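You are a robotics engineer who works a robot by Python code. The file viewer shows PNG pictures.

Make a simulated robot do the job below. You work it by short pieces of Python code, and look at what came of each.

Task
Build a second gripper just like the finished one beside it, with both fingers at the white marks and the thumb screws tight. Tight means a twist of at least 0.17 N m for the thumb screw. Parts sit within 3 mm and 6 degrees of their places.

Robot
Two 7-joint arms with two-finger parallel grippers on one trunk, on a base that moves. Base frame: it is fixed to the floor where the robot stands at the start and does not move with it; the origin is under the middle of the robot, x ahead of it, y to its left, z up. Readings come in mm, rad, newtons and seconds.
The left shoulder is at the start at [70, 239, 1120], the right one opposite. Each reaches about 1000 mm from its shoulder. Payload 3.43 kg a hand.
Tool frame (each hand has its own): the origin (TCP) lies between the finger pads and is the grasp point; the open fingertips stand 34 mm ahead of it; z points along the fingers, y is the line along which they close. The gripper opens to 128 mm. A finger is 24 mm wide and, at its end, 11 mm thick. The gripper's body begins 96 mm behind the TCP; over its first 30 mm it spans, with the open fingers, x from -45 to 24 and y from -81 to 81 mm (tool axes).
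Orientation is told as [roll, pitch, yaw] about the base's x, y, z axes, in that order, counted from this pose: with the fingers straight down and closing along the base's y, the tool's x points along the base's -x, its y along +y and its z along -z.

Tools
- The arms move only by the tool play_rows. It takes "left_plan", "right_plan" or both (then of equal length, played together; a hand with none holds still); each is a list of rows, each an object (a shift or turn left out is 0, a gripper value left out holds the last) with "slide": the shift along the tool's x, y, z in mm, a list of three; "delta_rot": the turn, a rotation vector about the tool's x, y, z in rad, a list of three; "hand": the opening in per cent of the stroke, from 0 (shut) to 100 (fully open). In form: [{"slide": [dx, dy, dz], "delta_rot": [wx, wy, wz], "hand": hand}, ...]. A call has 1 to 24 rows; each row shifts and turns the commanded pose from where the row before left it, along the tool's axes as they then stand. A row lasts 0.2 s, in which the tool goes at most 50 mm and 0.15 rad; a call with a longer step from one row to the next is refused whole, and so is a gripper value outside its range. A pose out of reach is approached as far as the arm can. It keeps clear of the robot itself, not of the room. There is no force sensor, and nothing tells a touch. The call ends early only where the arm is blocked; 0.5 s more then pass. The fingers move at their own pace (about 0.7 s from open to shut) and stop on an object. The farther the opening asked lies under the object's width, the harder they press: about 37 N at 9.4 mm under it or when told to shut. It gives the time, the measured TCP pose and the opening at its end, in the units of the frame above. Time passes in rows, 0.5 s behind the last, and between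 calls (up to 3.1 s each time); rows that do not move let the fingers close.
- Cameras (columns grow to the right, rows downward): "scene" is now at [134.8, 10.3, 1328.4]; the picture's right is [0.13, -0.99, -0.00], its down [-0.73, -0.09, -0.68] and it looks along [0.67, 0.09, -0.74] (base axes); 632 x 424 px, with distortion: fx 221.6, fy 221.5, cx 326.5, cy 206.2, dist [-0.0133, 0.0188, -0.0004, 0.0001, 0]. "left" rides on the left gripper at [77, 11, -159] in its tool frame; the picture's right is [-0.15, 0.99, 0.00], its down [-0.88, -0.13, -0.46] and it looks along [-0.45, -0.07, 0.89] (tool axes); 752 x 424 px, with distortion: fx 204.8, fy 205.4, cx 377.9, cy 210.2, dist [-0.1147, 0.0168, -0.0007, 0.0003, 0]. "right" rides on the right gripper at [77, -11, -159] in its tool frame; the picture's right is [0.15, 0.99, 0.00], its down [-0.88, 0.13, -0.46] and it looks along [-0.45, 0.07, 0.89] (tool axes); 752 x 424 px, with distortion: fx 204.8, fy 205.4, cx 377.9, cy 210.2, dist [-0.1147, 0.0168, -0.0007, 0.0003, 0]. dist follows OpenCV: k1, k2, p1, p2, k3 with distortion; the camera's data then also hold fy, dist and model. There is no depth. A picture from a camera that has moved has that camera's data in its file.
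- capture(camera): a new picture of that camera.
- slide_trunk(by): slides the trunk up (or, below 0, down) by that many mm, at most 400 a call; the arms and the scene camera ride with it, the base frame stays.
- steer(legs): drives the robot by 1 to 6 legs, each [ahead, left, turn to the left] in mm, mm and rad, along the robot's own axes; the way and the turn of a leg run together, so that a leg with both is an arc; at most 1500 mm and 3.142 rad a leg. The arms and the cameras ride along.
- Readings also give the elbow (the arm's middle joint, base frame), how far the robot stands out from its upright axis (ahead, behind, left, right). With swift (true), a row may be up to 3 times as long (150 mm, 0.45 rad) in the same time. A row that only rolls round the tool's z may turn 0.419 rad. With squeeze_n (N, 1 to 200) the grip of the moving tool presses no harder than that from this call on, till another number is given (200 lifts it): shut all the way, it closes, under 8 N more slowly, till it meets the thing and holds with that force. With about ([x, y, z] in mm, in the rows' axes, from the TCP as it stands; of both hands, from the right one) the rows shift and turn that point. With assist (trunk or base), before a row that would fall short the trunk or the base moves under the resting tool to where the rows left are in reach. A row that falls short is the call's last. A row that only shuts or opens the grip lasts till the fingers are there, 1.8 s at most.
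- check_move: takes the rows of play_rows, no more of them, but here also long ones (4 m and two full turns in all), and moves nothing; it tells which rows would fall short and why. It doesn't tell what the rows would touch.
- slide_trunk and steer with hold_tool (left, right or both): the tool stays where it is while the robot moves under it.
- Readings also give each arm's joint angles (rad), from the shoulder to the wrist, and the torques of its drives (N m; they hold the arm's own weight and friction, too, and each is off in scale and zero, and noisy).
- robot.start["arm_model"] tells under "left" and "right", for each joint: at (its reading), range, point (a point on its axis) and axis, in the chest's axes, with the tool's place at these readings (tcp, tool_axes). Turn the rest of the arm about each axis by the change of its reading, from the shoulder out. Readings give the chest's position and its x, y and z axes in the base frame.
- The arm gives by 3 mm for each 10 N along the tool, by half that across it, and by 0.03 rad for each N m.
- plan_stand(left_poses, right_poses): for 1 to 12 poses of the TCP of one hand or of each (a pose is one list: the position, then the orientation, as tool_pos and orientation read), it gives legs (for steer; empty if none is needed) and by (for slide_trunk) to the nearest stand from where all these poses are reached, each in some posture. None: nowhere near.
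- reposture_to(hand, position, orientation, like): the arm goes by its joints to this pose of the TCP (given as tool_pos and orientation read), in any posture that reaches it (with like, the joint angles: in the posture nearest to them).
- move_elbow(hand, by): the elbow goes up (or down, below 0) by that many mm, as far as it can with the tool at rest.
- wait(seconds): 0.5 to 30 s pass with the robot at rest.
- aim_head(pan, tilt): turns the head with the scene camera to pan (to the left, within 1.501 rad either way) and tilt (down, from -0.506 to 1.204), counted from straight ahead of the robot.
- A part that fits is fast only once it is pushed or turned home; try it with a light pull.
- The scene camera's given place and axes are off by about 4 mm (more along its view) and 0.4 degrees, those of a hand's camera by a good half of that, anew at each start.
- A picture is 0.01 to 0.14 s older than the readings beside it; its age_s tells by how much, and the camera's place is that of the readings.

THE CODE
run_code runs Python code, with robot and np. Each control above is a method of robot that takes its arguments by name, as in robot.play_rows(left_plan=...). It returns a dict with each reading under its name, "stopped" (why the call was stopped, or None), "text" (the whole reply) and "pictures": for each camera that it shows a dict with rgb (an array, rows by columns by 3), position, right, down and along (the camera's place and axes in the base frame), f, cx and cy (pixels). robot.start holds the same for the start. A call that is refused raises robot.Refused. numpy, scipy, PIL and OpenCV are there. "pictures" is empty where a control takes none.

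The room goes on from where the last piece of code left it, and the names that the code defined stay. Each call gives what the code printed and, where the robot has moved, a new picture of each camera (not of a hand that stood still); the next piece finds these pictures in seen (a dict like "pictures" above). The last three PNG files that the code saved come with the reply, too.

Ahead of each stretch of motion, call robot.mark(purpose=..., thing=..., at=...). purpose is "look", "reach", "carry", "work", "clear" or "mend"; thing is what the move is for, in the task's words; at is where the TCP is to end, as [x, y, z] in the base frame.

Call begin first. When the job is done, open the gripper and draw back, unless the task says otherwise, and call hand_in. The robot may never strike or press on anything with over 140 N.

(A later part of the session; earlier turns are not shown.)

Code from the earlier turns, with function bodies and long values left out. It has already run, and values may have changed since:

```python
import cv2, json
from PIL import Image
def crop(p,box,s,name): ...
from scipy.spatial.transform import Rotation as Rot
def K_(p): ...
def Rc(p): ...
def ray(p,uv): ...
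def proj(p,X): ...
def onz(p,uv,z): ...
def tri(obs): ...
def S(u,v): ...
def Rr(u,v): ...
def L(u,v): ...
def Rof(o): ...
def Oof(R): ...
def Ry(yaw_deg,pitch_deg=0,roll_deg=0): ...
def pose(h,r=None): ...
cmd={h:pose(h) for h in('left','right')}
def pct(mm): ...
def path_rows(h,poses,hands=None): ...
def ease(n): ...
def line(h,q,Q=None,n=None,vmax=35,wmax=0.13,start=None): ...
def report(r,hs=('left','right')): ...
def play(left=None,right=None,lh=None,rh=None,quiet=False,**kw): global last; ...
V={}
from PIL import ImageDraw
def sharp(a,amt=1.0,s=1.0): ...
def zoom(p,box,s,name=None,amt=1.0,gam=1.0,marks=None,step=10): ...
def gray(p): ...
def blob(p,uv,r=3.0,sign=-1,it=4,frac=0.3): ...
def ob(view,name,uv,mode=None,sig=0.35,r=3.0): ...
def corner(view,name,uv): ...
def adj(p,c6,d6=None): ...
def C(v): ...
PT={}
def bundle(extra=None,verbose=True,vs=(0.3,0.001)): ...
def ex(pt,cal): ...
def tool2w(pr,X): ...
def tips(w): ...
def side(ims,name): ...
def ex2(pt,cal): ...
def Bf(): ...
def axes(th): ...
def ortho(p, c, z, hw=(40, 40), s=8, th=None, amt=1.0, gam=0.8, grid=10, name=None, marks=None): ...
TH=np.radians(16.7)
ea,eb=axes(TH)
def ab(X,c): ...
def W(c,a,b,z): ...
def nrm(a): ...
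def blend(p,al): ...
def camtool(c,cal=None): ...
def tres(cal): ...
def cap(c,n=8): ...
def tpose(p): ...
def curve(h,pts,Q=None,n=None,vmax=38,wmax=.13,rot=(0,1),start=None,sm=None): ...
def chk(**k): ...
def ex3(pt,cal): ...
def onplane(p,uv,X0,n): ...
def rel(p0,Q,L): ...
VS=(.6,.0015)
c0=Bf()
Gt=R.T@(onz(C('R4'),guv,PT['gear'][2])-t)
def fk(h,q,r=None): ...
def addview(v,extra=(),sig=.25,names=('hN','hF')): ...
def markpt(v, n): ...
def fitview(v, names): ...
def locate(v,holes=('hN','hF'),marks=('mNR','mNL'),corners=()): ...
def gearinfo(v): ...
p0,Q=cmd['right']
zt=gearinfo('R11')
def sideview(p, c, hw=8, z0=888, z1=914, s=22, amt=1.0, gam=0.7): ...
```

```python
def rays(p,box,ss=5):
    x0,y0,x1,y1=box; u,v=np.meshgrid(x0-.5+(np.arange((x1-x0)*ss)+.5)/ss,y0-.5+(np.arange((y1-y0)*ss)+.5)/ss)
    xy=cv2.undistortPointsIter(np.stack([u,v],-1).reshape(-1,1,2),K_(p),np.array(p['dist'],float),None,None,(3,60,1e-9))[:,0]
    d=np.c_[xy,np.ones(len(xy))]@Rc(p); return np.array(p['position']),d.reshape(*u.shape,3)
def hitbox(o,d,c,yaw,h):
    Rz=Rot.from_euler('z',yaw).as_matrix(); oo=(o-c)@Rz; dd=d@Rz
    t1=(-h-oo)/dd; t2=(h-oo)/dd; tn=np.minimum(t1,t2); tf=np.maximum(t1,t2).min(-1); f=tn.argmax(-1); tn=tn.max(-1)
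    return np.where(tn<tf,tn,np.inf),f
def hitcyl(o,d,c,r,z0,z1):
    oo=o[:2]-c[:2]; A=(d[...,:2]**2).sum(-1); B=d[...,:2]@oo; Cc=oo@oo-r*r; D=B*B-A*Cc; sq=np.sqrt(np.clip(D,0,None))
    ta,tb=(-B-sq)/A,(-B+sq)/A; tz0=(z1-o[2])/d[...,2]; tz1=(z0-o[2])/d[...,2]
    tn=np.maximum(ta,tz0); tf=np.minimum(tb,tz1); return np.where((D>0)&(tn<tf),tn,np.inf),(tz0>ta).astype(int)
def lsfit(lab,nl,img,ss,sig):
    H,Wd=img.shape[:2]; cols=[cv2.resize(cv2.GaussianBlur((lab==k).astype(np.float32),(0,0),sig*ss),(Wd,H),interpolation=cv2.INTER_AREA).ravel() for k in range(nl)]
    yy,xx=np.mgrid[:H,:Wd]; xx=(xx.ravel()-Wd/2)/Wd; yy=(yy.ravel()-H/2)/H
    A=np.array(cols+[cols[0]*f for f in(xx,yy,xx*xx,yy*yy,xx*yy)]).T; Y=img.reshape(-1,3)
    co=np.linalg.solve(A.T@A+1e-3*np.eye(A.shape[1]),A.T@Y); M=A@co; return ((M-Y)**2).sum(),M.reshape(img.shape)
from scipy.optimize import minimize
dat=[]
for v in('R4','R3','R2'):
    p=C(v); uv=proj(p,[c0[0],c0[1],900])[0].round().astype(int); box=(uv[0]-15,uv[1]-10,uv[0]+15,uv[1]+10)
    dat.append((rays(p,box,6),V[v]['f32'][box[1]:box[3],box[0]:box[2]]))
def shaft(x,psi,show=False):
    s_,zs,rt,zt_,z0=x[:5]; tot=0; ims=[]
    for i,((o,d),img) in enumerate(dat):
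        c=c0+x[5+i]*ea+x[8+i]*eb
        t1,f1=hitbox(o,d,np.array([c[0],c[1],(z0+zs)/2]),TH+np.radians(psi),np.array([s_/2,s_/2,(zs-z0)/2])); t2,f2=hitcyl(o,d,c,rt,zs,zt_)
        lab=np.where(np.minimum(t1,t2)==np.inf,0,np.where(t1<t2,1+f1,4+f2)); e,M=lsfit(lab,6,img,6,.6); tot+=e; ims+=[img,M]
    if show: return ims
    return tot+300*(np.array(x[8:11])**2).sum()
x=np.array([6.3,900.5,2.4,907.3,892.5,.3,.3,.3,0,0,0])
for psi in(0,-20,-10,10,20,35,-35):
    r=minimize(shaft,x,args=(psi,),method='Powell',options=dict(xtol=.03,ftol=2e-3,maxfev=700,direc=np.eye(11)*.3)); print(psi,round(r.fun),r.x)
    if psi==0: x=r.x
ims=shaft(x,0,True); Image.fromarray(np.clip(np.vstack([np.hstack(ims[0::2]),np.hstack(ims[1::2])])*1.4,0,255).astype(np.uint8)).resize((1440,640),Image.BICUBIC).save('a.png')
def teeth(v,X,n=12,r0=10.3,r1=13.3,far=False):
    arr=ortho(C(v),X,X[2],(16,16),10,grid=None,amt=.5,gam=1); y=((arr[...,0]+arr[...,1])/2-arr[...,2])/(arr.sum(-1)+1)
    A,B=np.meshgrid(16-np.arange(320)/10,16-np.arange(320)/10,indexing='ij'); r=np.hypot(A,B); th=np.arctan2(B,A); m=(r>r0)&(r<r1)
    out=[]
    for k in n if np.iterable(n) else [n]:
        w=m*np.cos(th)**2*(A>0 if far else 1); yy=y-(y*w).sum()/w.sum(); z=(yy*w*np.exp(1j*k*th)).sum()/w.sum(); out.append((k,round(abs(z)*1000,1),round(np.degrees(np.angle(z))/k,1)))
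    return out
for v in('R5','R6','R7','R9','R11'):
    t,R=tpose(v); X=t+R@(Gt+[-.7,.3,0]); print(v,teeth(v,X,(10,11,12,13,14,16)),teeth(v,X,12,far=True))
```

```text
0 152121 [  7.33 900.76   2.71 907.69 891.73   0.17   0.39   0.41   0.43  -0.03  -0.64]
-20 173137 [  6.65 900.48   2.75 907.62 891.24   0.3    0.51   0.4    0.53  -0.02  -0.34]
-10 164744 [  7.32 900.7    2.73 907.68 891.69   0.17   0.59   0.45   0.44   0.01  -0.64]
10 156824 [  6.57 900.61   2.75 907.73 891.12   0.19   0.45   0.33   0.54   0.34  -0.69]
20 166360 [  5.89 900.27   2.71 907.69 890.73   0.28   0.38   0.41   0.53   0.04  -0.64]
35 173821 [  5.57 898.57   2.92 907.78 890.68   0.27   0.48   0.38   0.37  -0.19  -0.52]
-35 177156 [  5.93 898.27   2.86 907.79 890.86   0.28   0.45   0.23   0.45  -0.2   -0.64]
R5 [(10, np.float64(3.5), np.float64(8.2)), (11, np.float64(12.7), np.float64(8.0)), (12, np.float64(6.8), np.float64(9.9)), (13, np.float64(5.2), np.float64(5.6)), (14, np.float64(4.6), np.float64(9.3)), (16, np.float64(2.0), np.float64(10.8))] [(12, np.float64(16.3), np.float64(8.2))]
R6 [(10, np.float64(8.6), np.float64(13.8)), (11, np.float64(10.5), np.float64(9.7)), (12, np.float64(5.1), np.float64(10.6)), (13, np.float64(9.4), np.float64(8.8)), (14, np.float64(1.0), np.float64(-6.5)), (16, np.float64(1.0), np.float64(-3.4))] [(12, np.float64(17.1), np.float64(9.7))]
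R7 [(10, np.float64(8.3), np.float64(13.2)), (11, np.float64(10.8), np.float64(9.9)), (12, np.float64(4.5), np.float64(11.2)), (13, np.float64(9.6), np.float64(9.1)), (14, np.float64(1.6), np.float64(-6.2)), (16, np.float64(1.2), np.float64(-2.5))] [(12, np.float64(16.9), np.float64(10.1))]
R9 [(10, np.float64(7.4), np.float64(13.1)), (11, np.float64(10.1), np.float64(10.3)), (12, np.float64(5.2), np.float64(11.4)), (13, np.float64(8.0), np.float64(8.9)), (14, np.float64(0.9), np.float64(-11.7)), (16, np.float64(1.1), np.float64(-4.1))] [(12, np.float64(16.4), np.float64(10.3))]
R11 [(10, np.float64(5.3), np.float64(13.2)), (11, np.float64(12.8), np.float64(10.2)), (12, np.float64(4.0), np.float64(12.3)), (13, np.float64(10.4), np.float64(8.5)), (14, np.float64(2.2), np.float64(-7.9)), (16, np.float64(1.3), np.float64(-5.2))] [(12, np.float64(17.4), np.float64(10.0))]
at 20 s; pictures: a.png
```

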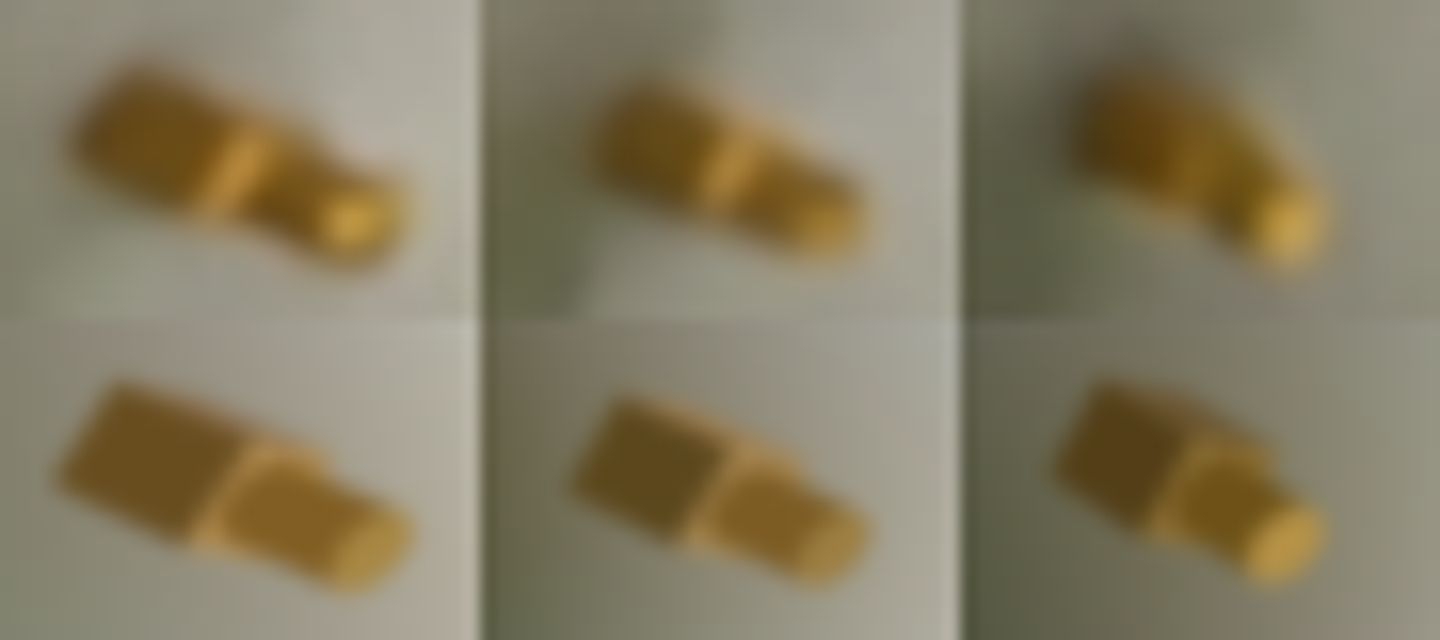

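```python
def about(h,Pt,L,base=None):
    # L: (da,db,z of TCP,dyaw deg) about the tool point Pt
    p0,Q=base or cmd[h]; X=p0+Q@Pt; out=[]
    for a,b,z,y in L:
        Q2=Rot.from_euler('z',y,degrees=True).as_matrix()@Q; p=X+a*ea+b*eb-Q2@Pt; p[2]=z; out.append((p,Q2))
    return out
play(right=about('right',Gt+[-.5,.3,0],[(.3,0,936,0),(.7,.1,938.5,-3),(.7,.2,938.5,-7),(.7,.2,938,-9.3),(.7,.2,936,-9.5),(.7,.2,934,-9.5),(.7,.2,932,-9.5),(.7,.2,930.4,-9.5)]))
V['R12']=cap('right',12); zt=gearinfo('R12')
side([ortho(C('R12'),c0,zt,(15,15),24,grid=2,gam=.6),zoom(V['R12'],(358,180,394,218),19,gam=.6)],'a.png')
```

```text
t 22.2 stopped None
right [494.4  67.4 931.1] rpy [-0.11 -0.17  6.99] w 26.1 | err [1.01 0.46 0.7 ] [-0.09 -0.18 -0.21]
   q [ 1.75  0.15 -1.63  1.84 -1.42  1.5  -1.58] tq [23.94 -0.81  9.89 -0.99  0.75  0.38  0.22]
R12 fit [ 0.54  0.21 -0.34 -0.38 -0.59 -0.51] {'hN': [-0.2, 0.2], 'hF': [-0.2, 0.1], 'cN': [0.3, -0.3], 'cM': [-0.1, -0.2], 'mNR': [0.1, -0.3], 'mNL': [0.3, 0.4], 'bNR': [0.0, -0.6], 'bNL': [0.0, -0.4]}
R12 tcp [493.92  67.43 931.46] [-0.05 -0.13  6.97] gear bottom [ -0.17  -0.2  893.89]
at 22 s; pictures: scene, right, a.png
```

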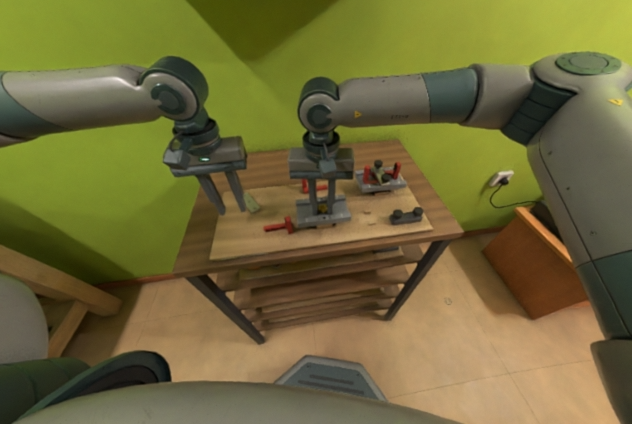

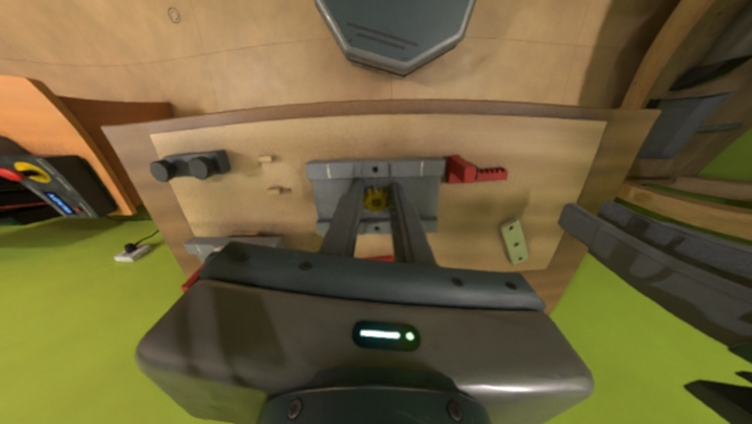

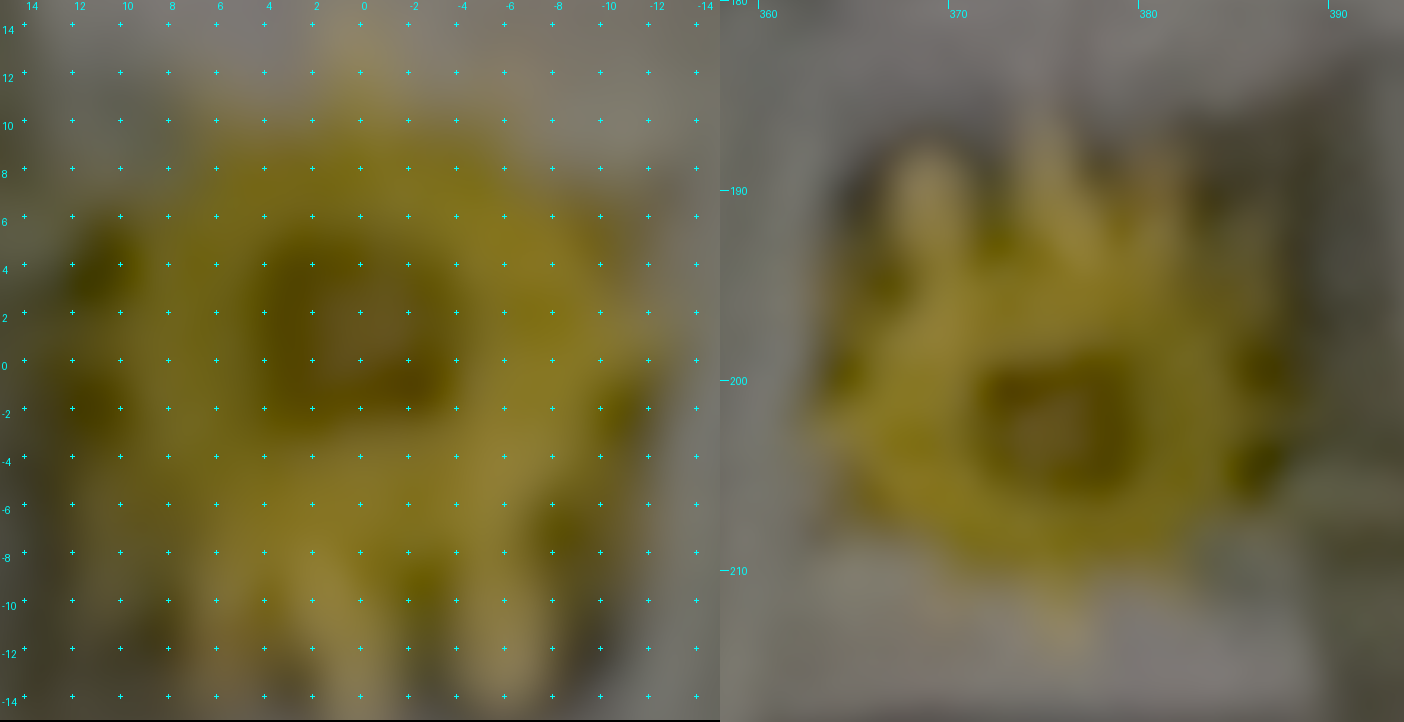

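```python
X,r=tri([(C('L5'),(260.3,165.3)),(C('R5'),(462.7,182.5)),(C('L1'),(344.7,165))]); print('f2 top',X,ab(X,c0),r); F2top=X
zb=PT['bNR'][2]
e=[onz(C('L5'),uv,zb+10) for uv in[(279,175),(330.5,166.3)]]; d=e[1]-e[0]; print([ab(x,c0) for x in e],np.degrees(np.arctan2(-d[0],d[1])))
SA,r=tri([(C('R2'),(379.5,136.5)),(C('R3'),(445.5,124.8)),(C('L2'),(191.3,218.1)),(C('R5'),(208.7,135))]); print('screw A',SA,ab(SA,c0),r)
SB,r=tri([(C('R2'),(315.5,127.5)),(C('R3'),(381.5,113.3)),(C('L2'),(171.2,228.2)),(C('R5'),(168,131))]); print('screw B',SB,ab(SB,c0),r)
side([ortho(C(v),F2top+30*eb+8*ea,zb+10,(25,45),8,th=np.radians(19)) for v in('L5','R12')],'a.png')
side([ortho(C(v),F2top,F2top[2],(18,18),14,th=np.radians(19),grid=5) for v in('L5','R12','L1')],'b.png')
side([sideview(C(v),c,z0=850,z1=912,hw=20,s=9) for v,c in(('R12',SA),('R5',SA),('L5',SA),('L2',SA))],'c.png')
```

```text
f2 top [449.1  144.98 909.84] [-28.9   88.46 909.84] [[-0.8, 0.4], [-0.4, -0.1], [0.8, -0.5]]
[array([ -5.23,  84.62, 867.61]), array([ -7.7 , 154.87, 867.61])] 18.713681083327703
screw A [ 518.4  -125.69  892.83] [ -40.3  -190.72  892.83] [[-0.4, -0.8], [0.4, -0.6], [0.2, 0.4], [0.4, 0.3]]
screw B [ 534.04 -177.96  892.83] [ -40.35 -245.27  892.83] [[-0.2, -0.5], [0.3, -0.2], [0.4, -0.3], [-0.7, 0.7]]
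at 22 s; pictures: a.png, b.png, c.png
```

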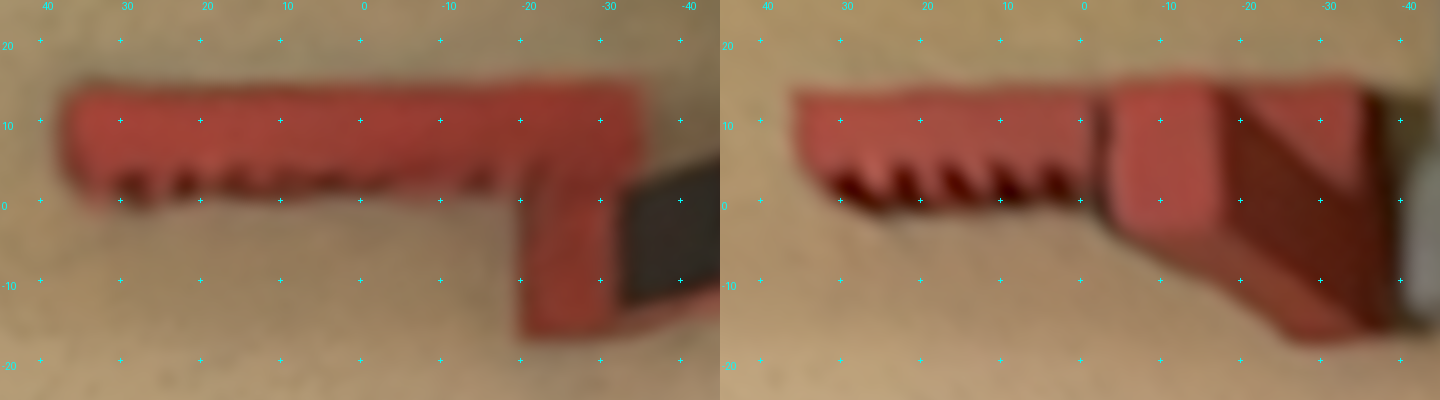

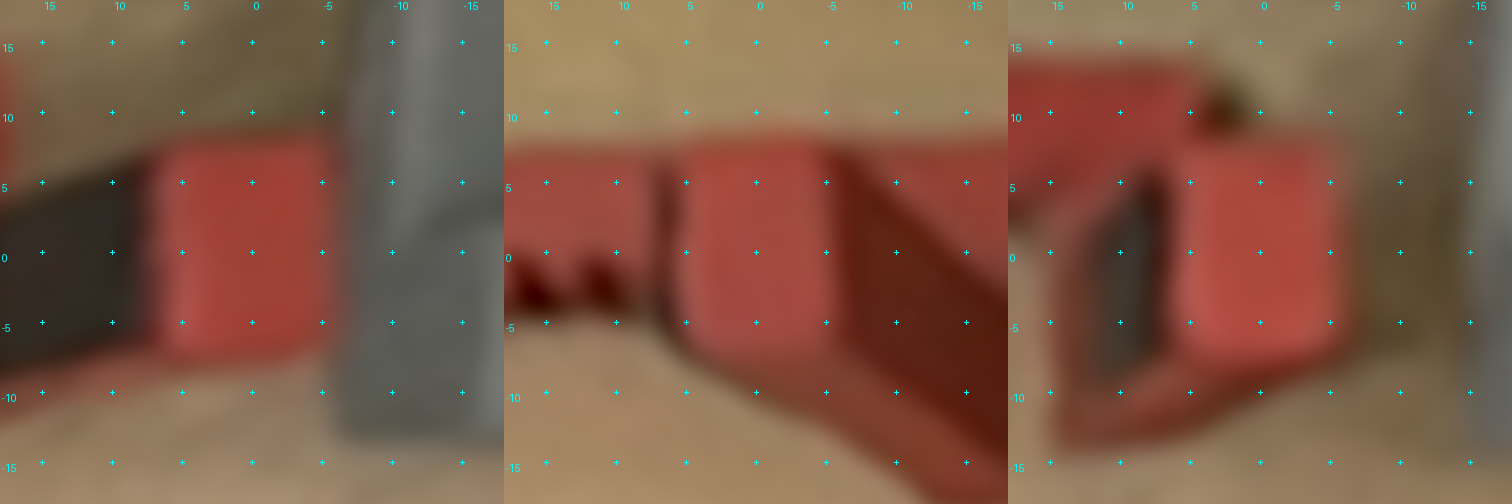

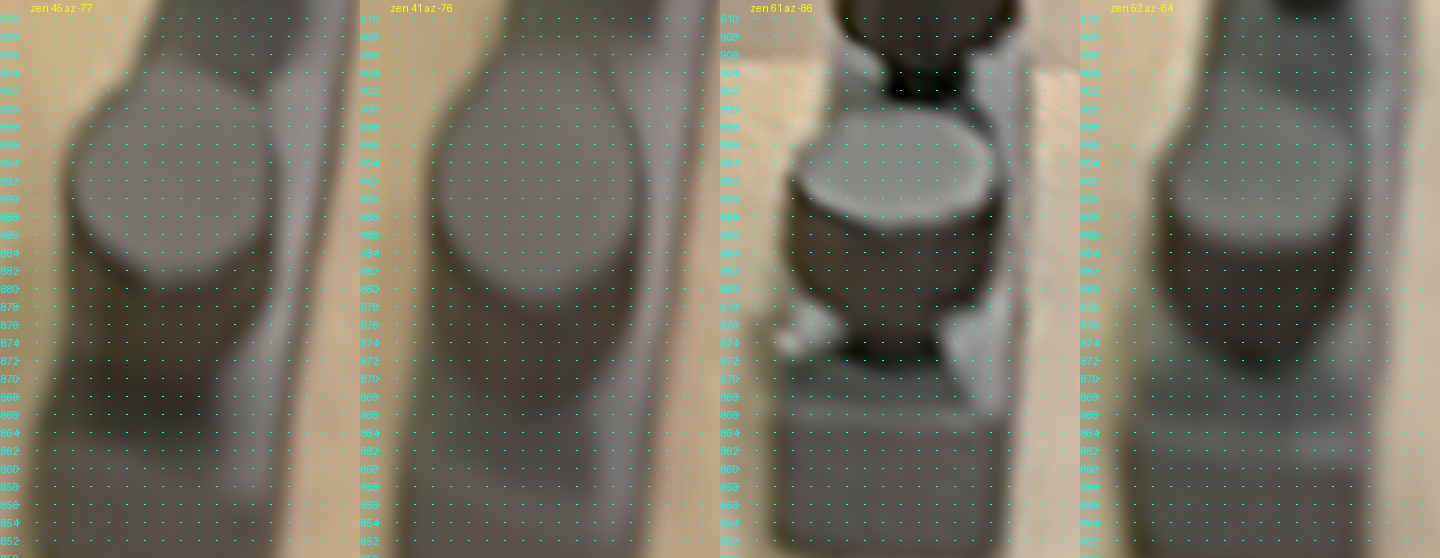

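```python
p0,Q=cmd['right']; g=p0.copy(); g[2]=927.6
robot.mark(purpose='carry',thing='gear down to the floor of the base',at=g.tolist())
play(right=[(p0+[0,0,-1.5],Q),(g,Q),(g,Q)],rh=[None,None,pct(38)])
rp=curve('right',[g+[0,0,40],[SB[0],SB[1],975],[SB[0],SB[1],950]],Ry(16.7),n=13,rot=(.2,1))
lp=curve('left',[[F2top[0],F2top[1]+20,968],[F2top[0],F2top[1],954]],Ry(-71),n=16)
lp=[cmd['left']]*3+lp; rp=rp+[rp[-1]]*(len(lp)-len(rp))
chk(left=lp,right=rp)
robot.mark(purpose='reach',thing='right-hand red finger (left hand); right hand clears to the thumb screws',at=[F2top[0],F2top[1],954])
play(left=lp,right=rp,rh=pct(40),lh=pct(36))
V['R13']=cap('right',12); V['L13']=cap('left',12); V['S13']=cap('scene',12)
zoom(V['L13'],(310,110,470,270),7,'a.png',gam=.8)
zoom(V['R13'],(500,140,720,270),7,'b.png',gam=.8)
```

```text
t 23.0 stopped None
right [492.1  66.6 931.1] rpy [-0.11 -0.29  6.99] w 38.3 | err [-1.29 -0.34  3.5 ] [-0.08 -0.3  -0.21]
   q [ 1.74  0.15 -1.63  1.84 -1.42  1.49 -1.58] tq [22.52 -0.68  8.87 -0.93  0.4   0.15  0.19]
every row is in reach
t 27.3 stopped None
left [448.5 143.8 953.9] rpy [  0.06   0.11 -70.87] w 35.5 | err [-0.6  -1.18 -0.1 ] [ 0.13 -0.02  0.13]
   q [ 1.67  0.67 -1.45  2.26  1.74 -1.66  0.37] tq [24.91 -1.02  7.87  0.26 -0.03 -0.03  0.11]
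right [ 533.2 -178.   950.5] rpy [ 0.11 -0.23 16.67] w 40.1 | err [-0.84 -0.04  0.5 ] [ 0.18 -0.19 -0.03]
   q [ 1.75  0.72 -1.61  2.03 -1.42  1.58 -2.12] tq [22.39 -2.58 10.25 -1.5   0.19  0.2   0.22]
at 27 s; pictures: scene, right, left, a.png, b.png
```

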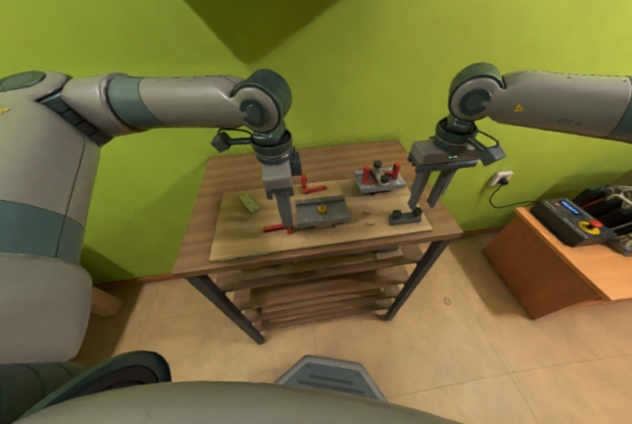

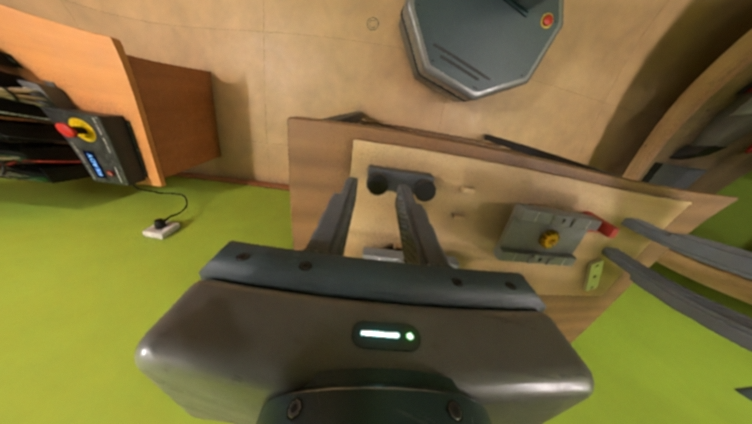

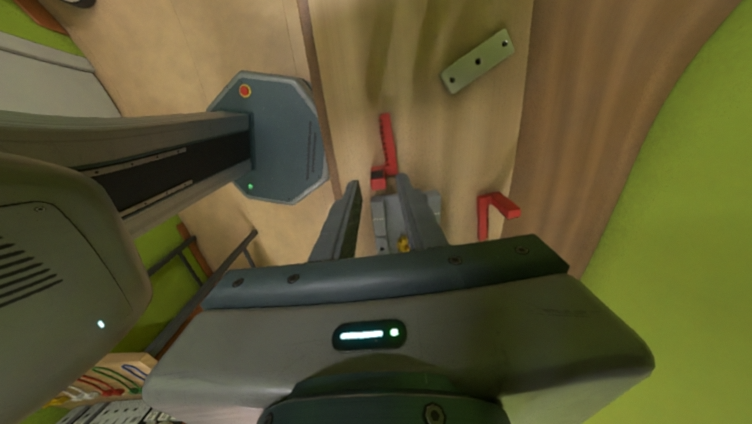

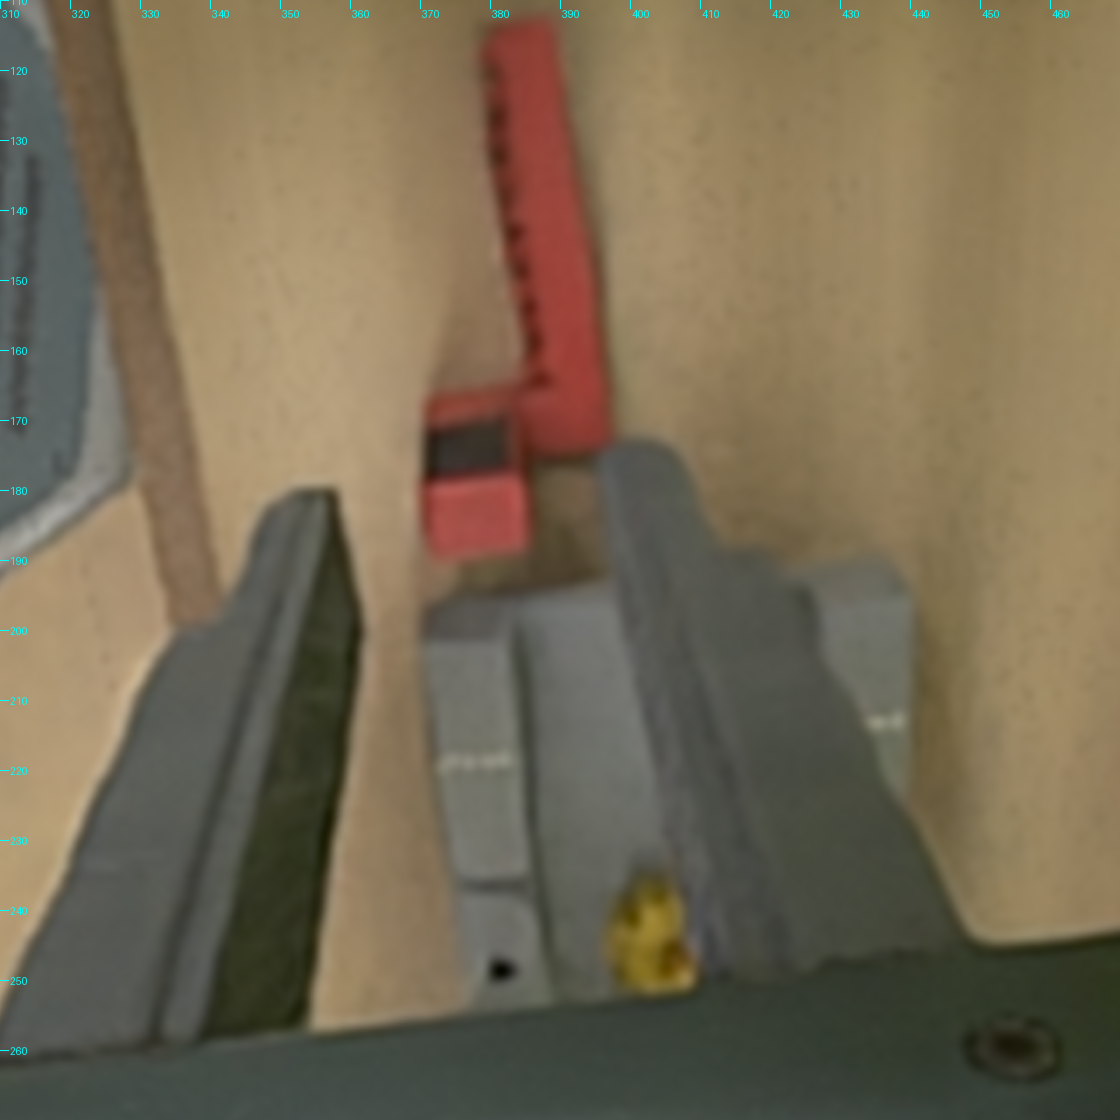

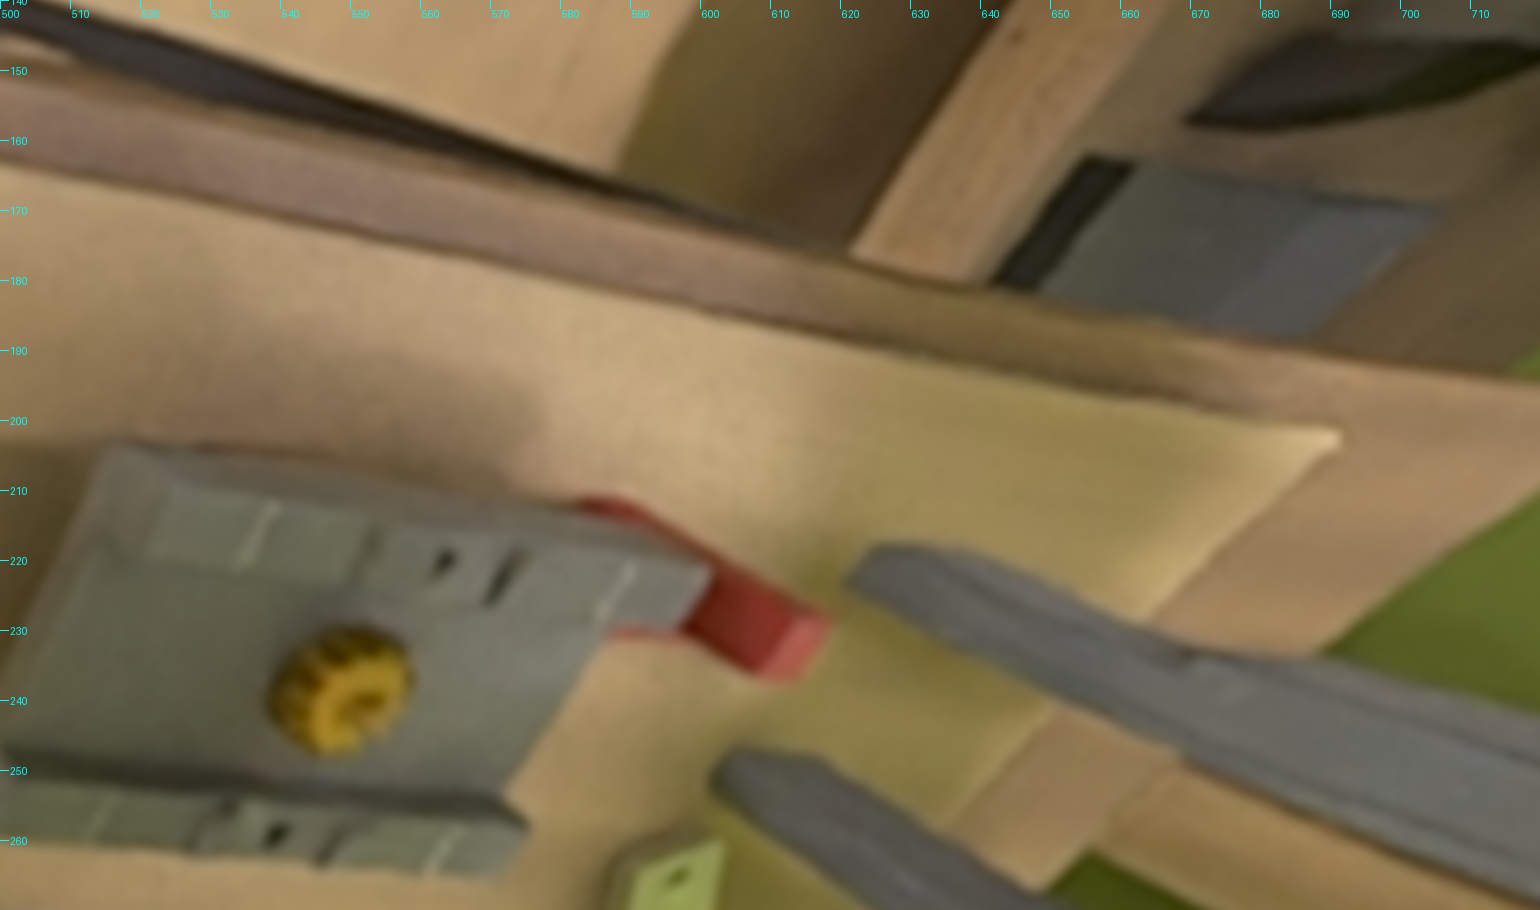

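```python
locate('R13',('hN','hF','cN'),('mNR','mNL','mFL'),('bNR','bNL'))
locate('L13',('hN','cN','cM','cF'),('mNL',))
locate('R12',('hN','hF','cN','cM','cF'),('mNR','mNL'),('bNR','bNL'))
s=bundle(ex3,True,VS); c0=Bf(); zr=np.mean([PT[n][2] for n in('mNR','mNL','mFR','mFL')]); zb=PT['bNR'][2]
d=PT['mNL']+PT['mFL']-PT['mNR']-PT['mFR']; d2=PT['hF']-PT['hN']; print(c0,zr,zb,np.degrees(np.arctan2(-d[0],d[1])),np.degrees(np.arctan2(d2[1],d2[0])))
circ=[(13.7*np.cos(x),13.7*np.sin(x)) for x in np.arange(24)*np.pi/12]+[(0,0)]
side([ortho(C('R13'),c0,z,(22,22),11,marks=circ) for z in(900,902,904)],'a.png')
ortho(C('L13'),F2top+30*eb+8*ea,zb+10,(25,45),17,th=np.radians(19),name='b.png',grid=5)
side([ortho(C(v),F2top,F2top[2],(18,18),14,th=np.radians(19),grid=5) for v in('L13','R13','L5')],'c.png')
```

```text
R13 fit [ 0.64  0.35 -0.17  0.37  0.78  1.08] {'hN': [-0.0, 0.2], 'hF': [-0.2, 0.3], 'cN': [-0.1, -0.5], 'mNR': [0.1, 0.3], 'mNL': [0.3, -0.4], 'mFL': [0.2, -0.1], 'bNR': [0.1, -0.1], 'bNL': [-1.1, -0.2]}
L13 fit [ 0.77 -1.68 -0.33 -2.28 -2.02  1.66] {'hN': [-0.0, -0.0], 'cN': [-0.7, 0.1], 'cM': [0.0, 0.2], 'cF': [0.1, -0.8], 'mNL': [0.5, -0.1]}
R12 fit [ 0.5   0.2  -0.42 -0.06 -0.84 -0.58] {'hN': [-0.2, 0.1], 'hF': [-0.2, 0.0], 'cN': [0.2, -0.3], 'cM': [-0.2, -0.3], 'cF': [0.3, 0.3], 'mNR': [0.1, -0.2], 'mNL': [0.3, 0.4], 'bNR': [-0.0, -0.6], 'bNL': [-0.1, -0.4]}
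cost 85.9242742590475 347
scene [ 2.06  5.92 -3.35  5.39  0.68  3.06]
left [ 0.52  2.48  4.97  3.18 -0.84 -2.91]
right [ 1.12  0.27 -0.54  0.66  1.53 -0.93]
bFL [566.6  380.23 858.6 ] [1.28 1.85 0.87] R0(0.2,0.2) R1(-0.7,-0.6) S1(-0.5,-0.0)
bNL [345.23 312.89 858.55] [0.5  0.76 0.83] L0(0.2,-0.1) L1(-0.2,-0.2) L5(-0.1,-0.2) R0(0.1,0.6) R1(0.4,0.2) R10(0.1,0.0) R11(-0.1,-0.2) R12(0.1,-0.4) R13(-0.7,-0.0) R5(-0.1,0.1) R6(-0.0,0.0) R7(0.2,0.2) R8(0.3,0.1) R9(-0.2,0.1) S1(0.1,-0.2)
bNR [ 506.78 -222.41  858.51] [0.47 0.5  0.81] L0(0.1,0.3) L1(-0.1,-0.0) L5(0.0,0.1) R0(-0.0,0.1) R1(-0.0,0.4) R10(0.1,-0.1) R11(0.1,-0.4) R12(-0.0,-0.3) R13(0.1,0.1) R2(-0.3,0.3) R3(0.5,0.2) R4(-0.2,-0.1) R5(-0.4,0.1) R6(-0.2,0.4) R7(0.2,-0.2) R8(0.0,-0.2) R9(-0.0,-0.7) S1(-0.1,-0.4)
cF [551.86 307.1  866.09] [0.59 0.63 0.81] L0(-0.4,0.1) L1(-0.3,-0.1) L13(-0.0,-0.4) L5(-0.1,0.1) R1(-0.1,-0.1) R12(0.0,0.2)
cM [529.7  283.3  866.14] [0.46 0.54 0.76] L0(0.1,-0.2) L1(-0.1,0.1) L13(0.1,0.1) L5(0.1,0.3) R0(-0.1,-0.2) R1(0.1,0.1) R10(-0.1,0.1) R11(0.1,-0.1) R12(-0.1,-0.3) R2(0.1,-0.1) R3(-0.1,0.1) R4(0.0,-0.0) R5(-0.1,-0.1) R6(0.0,0.0) R7(0.1,0.0) R8(-0.0,0.0) R9(0.0,0.0)
cN [507.45 259.7  866.15] [0.44 0.52 0.77] L0(-0.1,0.1) L1(0.1,0.3) L13(-0.3,0.1) R1(-0.1,0.3) R10(0.2,-0.2) R11(-0.0,0.0) R12(0.2,-0.1) R13(-0.2,-0.3) R2(-0.1,0.1) R5(-0.0,0.3) R6(-0.4,0.5) R7(0.1,-0.1) R8(0.2,-0.2) R9(0.2,-0.1)
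gear [ 571.02 -103.86  868.17] [0.59 0.5  1.06] L0(-0.1,0.0) L1(0.0,-0.0) R0(0.2,0.2) R1(-0.0,-0.0) S1(0.1,0.2)
hF [532.97  77.6  902.43] [0.33 0.28 0.63] L0(0.2,-0.1) L5(-0.0,-0.2) R0(-0.1,-0.3) R1(-0.1,-0.2) R10(-0.1,0.1) R11(0.0,-0.0) R12(-0.1,-0.1) R13(-0.2,0.2) R2(0.2,-0.0) R3(-0.1,-0.1) R4(0.3,-0.1) R5(0.1,-0.1) R6(0.2,-0.1) R7(-0.0,0.2) R8(-0.0,0.3) R9(-0.1,0.1)
hN [470.54  59.21 902.45] [0.3  0.26 0.63] L0(0.3,-0.4) L1(-0.1,-0.4) L13(-0.1,-0.1) L5(0.2,0.0) R0(-0.2,-0.1) R1(0.0,0.0) R10(-0.1,0.0) R11(-0.0,-0.1) R12(-0.1,0.1) R13(-0.0,0.1) R2(0.4,-0.3) R3(-0.2,0.2) R4(0.1,0.2) R5(0.1,0.1) R6(-0.0,-0.1) R7(-0.1,0.1) R8(-0.0,0.1) R9(0.0,0.2) S1(0.1,0.2)
mFL [520.2  119.83 903.12] [0.36 0.37 0.64] L0(-0.0,0.4) L1(0.1,0.0) L5(-0.2,-0.0) R0(0.2,-0.5) R1(-0.0,0.1) R13(0.2,-0.1) R2(-0.4,0.5) R3(0.3,-0.0) R4(-0.0,-0.1)
mFR [545.35  35.41 903.26] [0.37 0.44 0.66] R0(0.4,0.2) R1(-0.0,0.0) R2(-0.1,-0.2) R3(-0.3,-0.2) R4(0.1,0.1) S1(-0.2,-0.2)
mNL [458.32 101.39 903.25] [0.31 0.28 0.63] L0(-0.2,-1.0) L1(0.3,0.2) L13(0.5,0.0) L5(0.0,-0.1) R0(-0.1,0.3) R1(0.1,-0.0) R10(-0.0,-0.0) R11(-0.0,0.1) R12(0.2,0.5) R13(0.3,-0.4) R2(0.1,0.5) R3(0.2,-0.4) R4(-0.2,0.0) R5(-0.1,-0.1) R6(0.0,-0.3) R7(-0.0,-0.3) R8(-0.2,0.2) R9(-0.0,-0.3) S1(-0.1,-0.2)
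mNR [483.55  16.87 903.33] [0.3  0.26 0.63] L0(0.0,1.2) L1(0.0,-0.1) L5(-0.1,-0.1) R0(-0.1,0.7) R1(-0.0,-0.1) R10(0.1,-0.0) R11(0.0,0.2) R12(0.0,-0.2) R13(0.0,0.3) R2(-0.2,-0.0) R3(0.0,0.2) R4(-0.1,-0.2) R5(0.0,-0.0) R6(0.0,0.2) R7(-0.0,0.1) R8(0.0,-0.6) R9(0.0,0.1) S1(0.5,1.1)
pin [501.82  68.42 907.23] [0.34 0.32 0.68] L0(-0.1,0.5) R1(0.8,-0.2) R2(-0.2,-0.8) R3(-0.1,-0.3) R4(0.1,0.2)
rNL [600.08 -50.07 904.62] [0.8  1.06 1.74] R1(-0.0,0.0) R3(0.0,-0.0)
rNR [ 625.99 -133.76  903.22] [0.58 0.45 0.66] R0(-0.2,-0.2) R1(-0.0,-0.3) R3(0.0,0.2) S1(-0.2,-0.3)
[501.75  68.41 902.44] 903.2384803406052 858.506529335656 16.606329816417336 16.408399597591874
at 27 s; pictures: a.png, b.png, c.png
```

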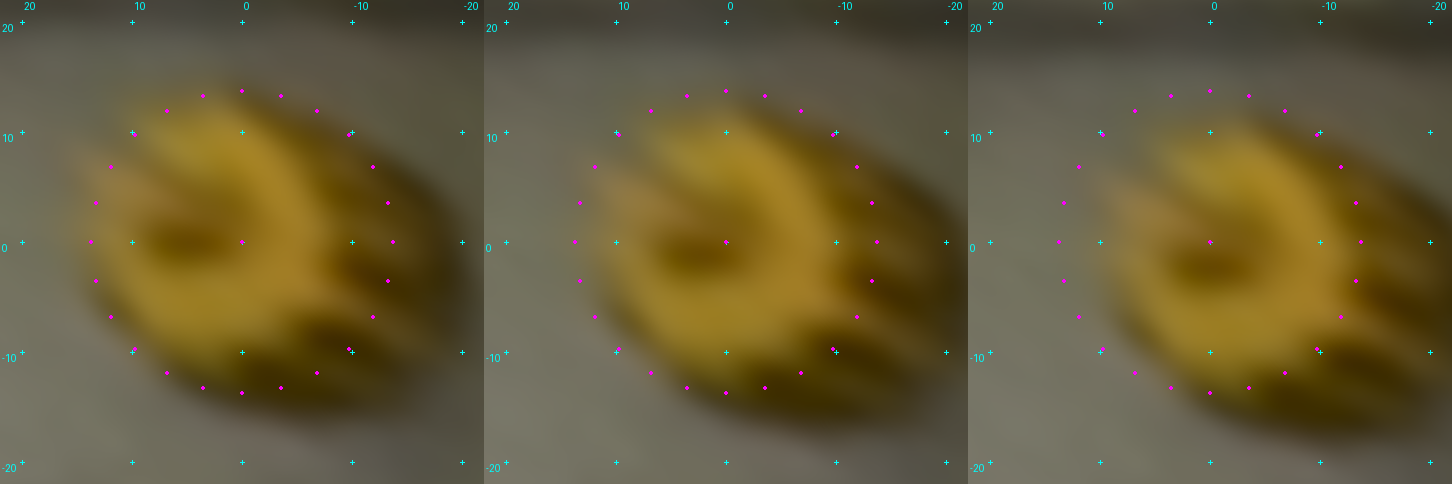

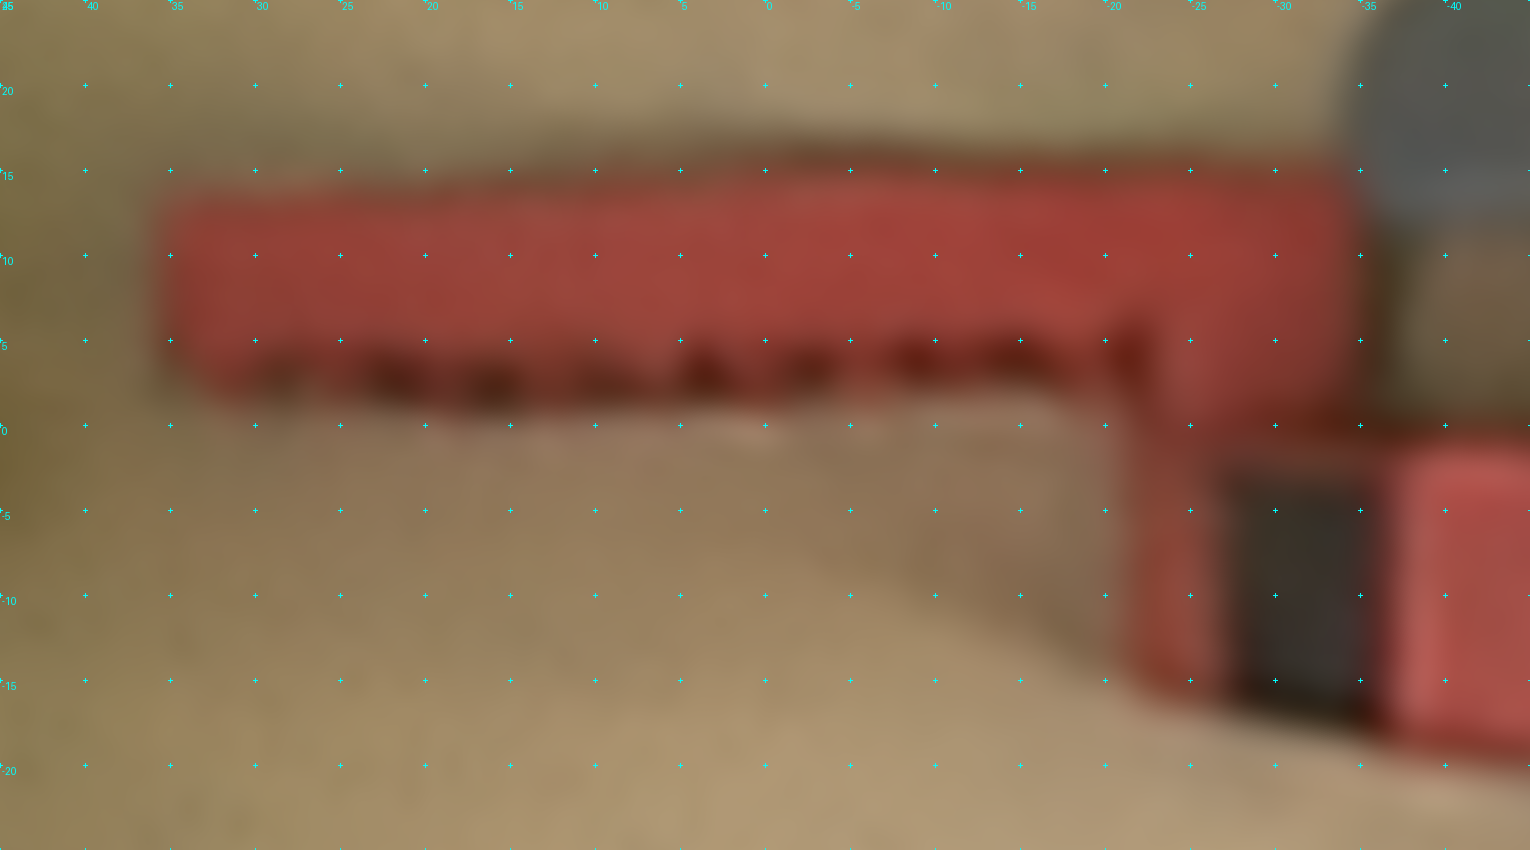

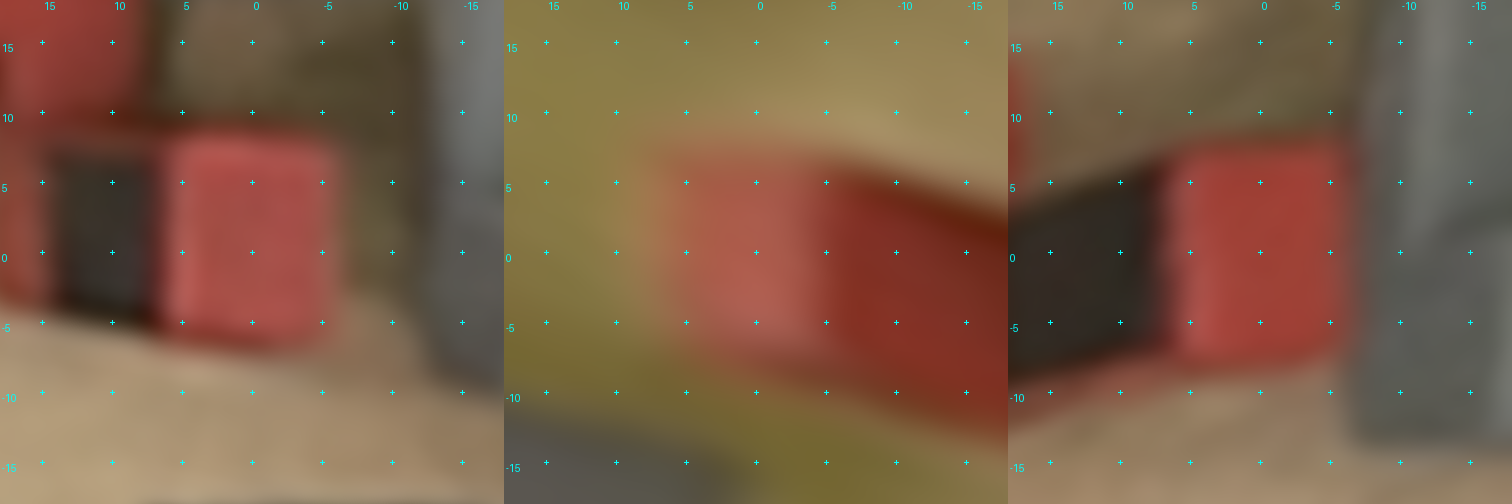

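```python
TH=np.radians(16.58); ea,eb=axes(TH)
g=F2top+1.3*ea+0.9*eb; g[2]=917.5
robot.mark(purpose='reach',thing='right-hand red finger',at=g.tolist())
ps=line('left',g,Ry(-69.7),n=4)
play(left=ps+[ps[-1]]*2,lh=[None]*5+[0],squeeze_n=20)
V['L14']=cap('left',12); V['R14']=cap('right',12)
zoom(V['L14'],(335,100,455,260),7,'a.png',gam=.8)
```

```text
t 30.0 stopped None
left [449.8 144.9 918.1] rpy [  0.06   0.06 -69.67] w 14.9 | err [-0.28 -1.32  0.6 ] [ 0.07 -0.03  0.03]
   q [ 1.61  0.68 -1.51  2.28  1.65 -1.62  0.39] tq [25.48  0.54  8.    0.6  -0.04 -0.02  0.23]
at 30 s; pictures: scene, left, a.png
```

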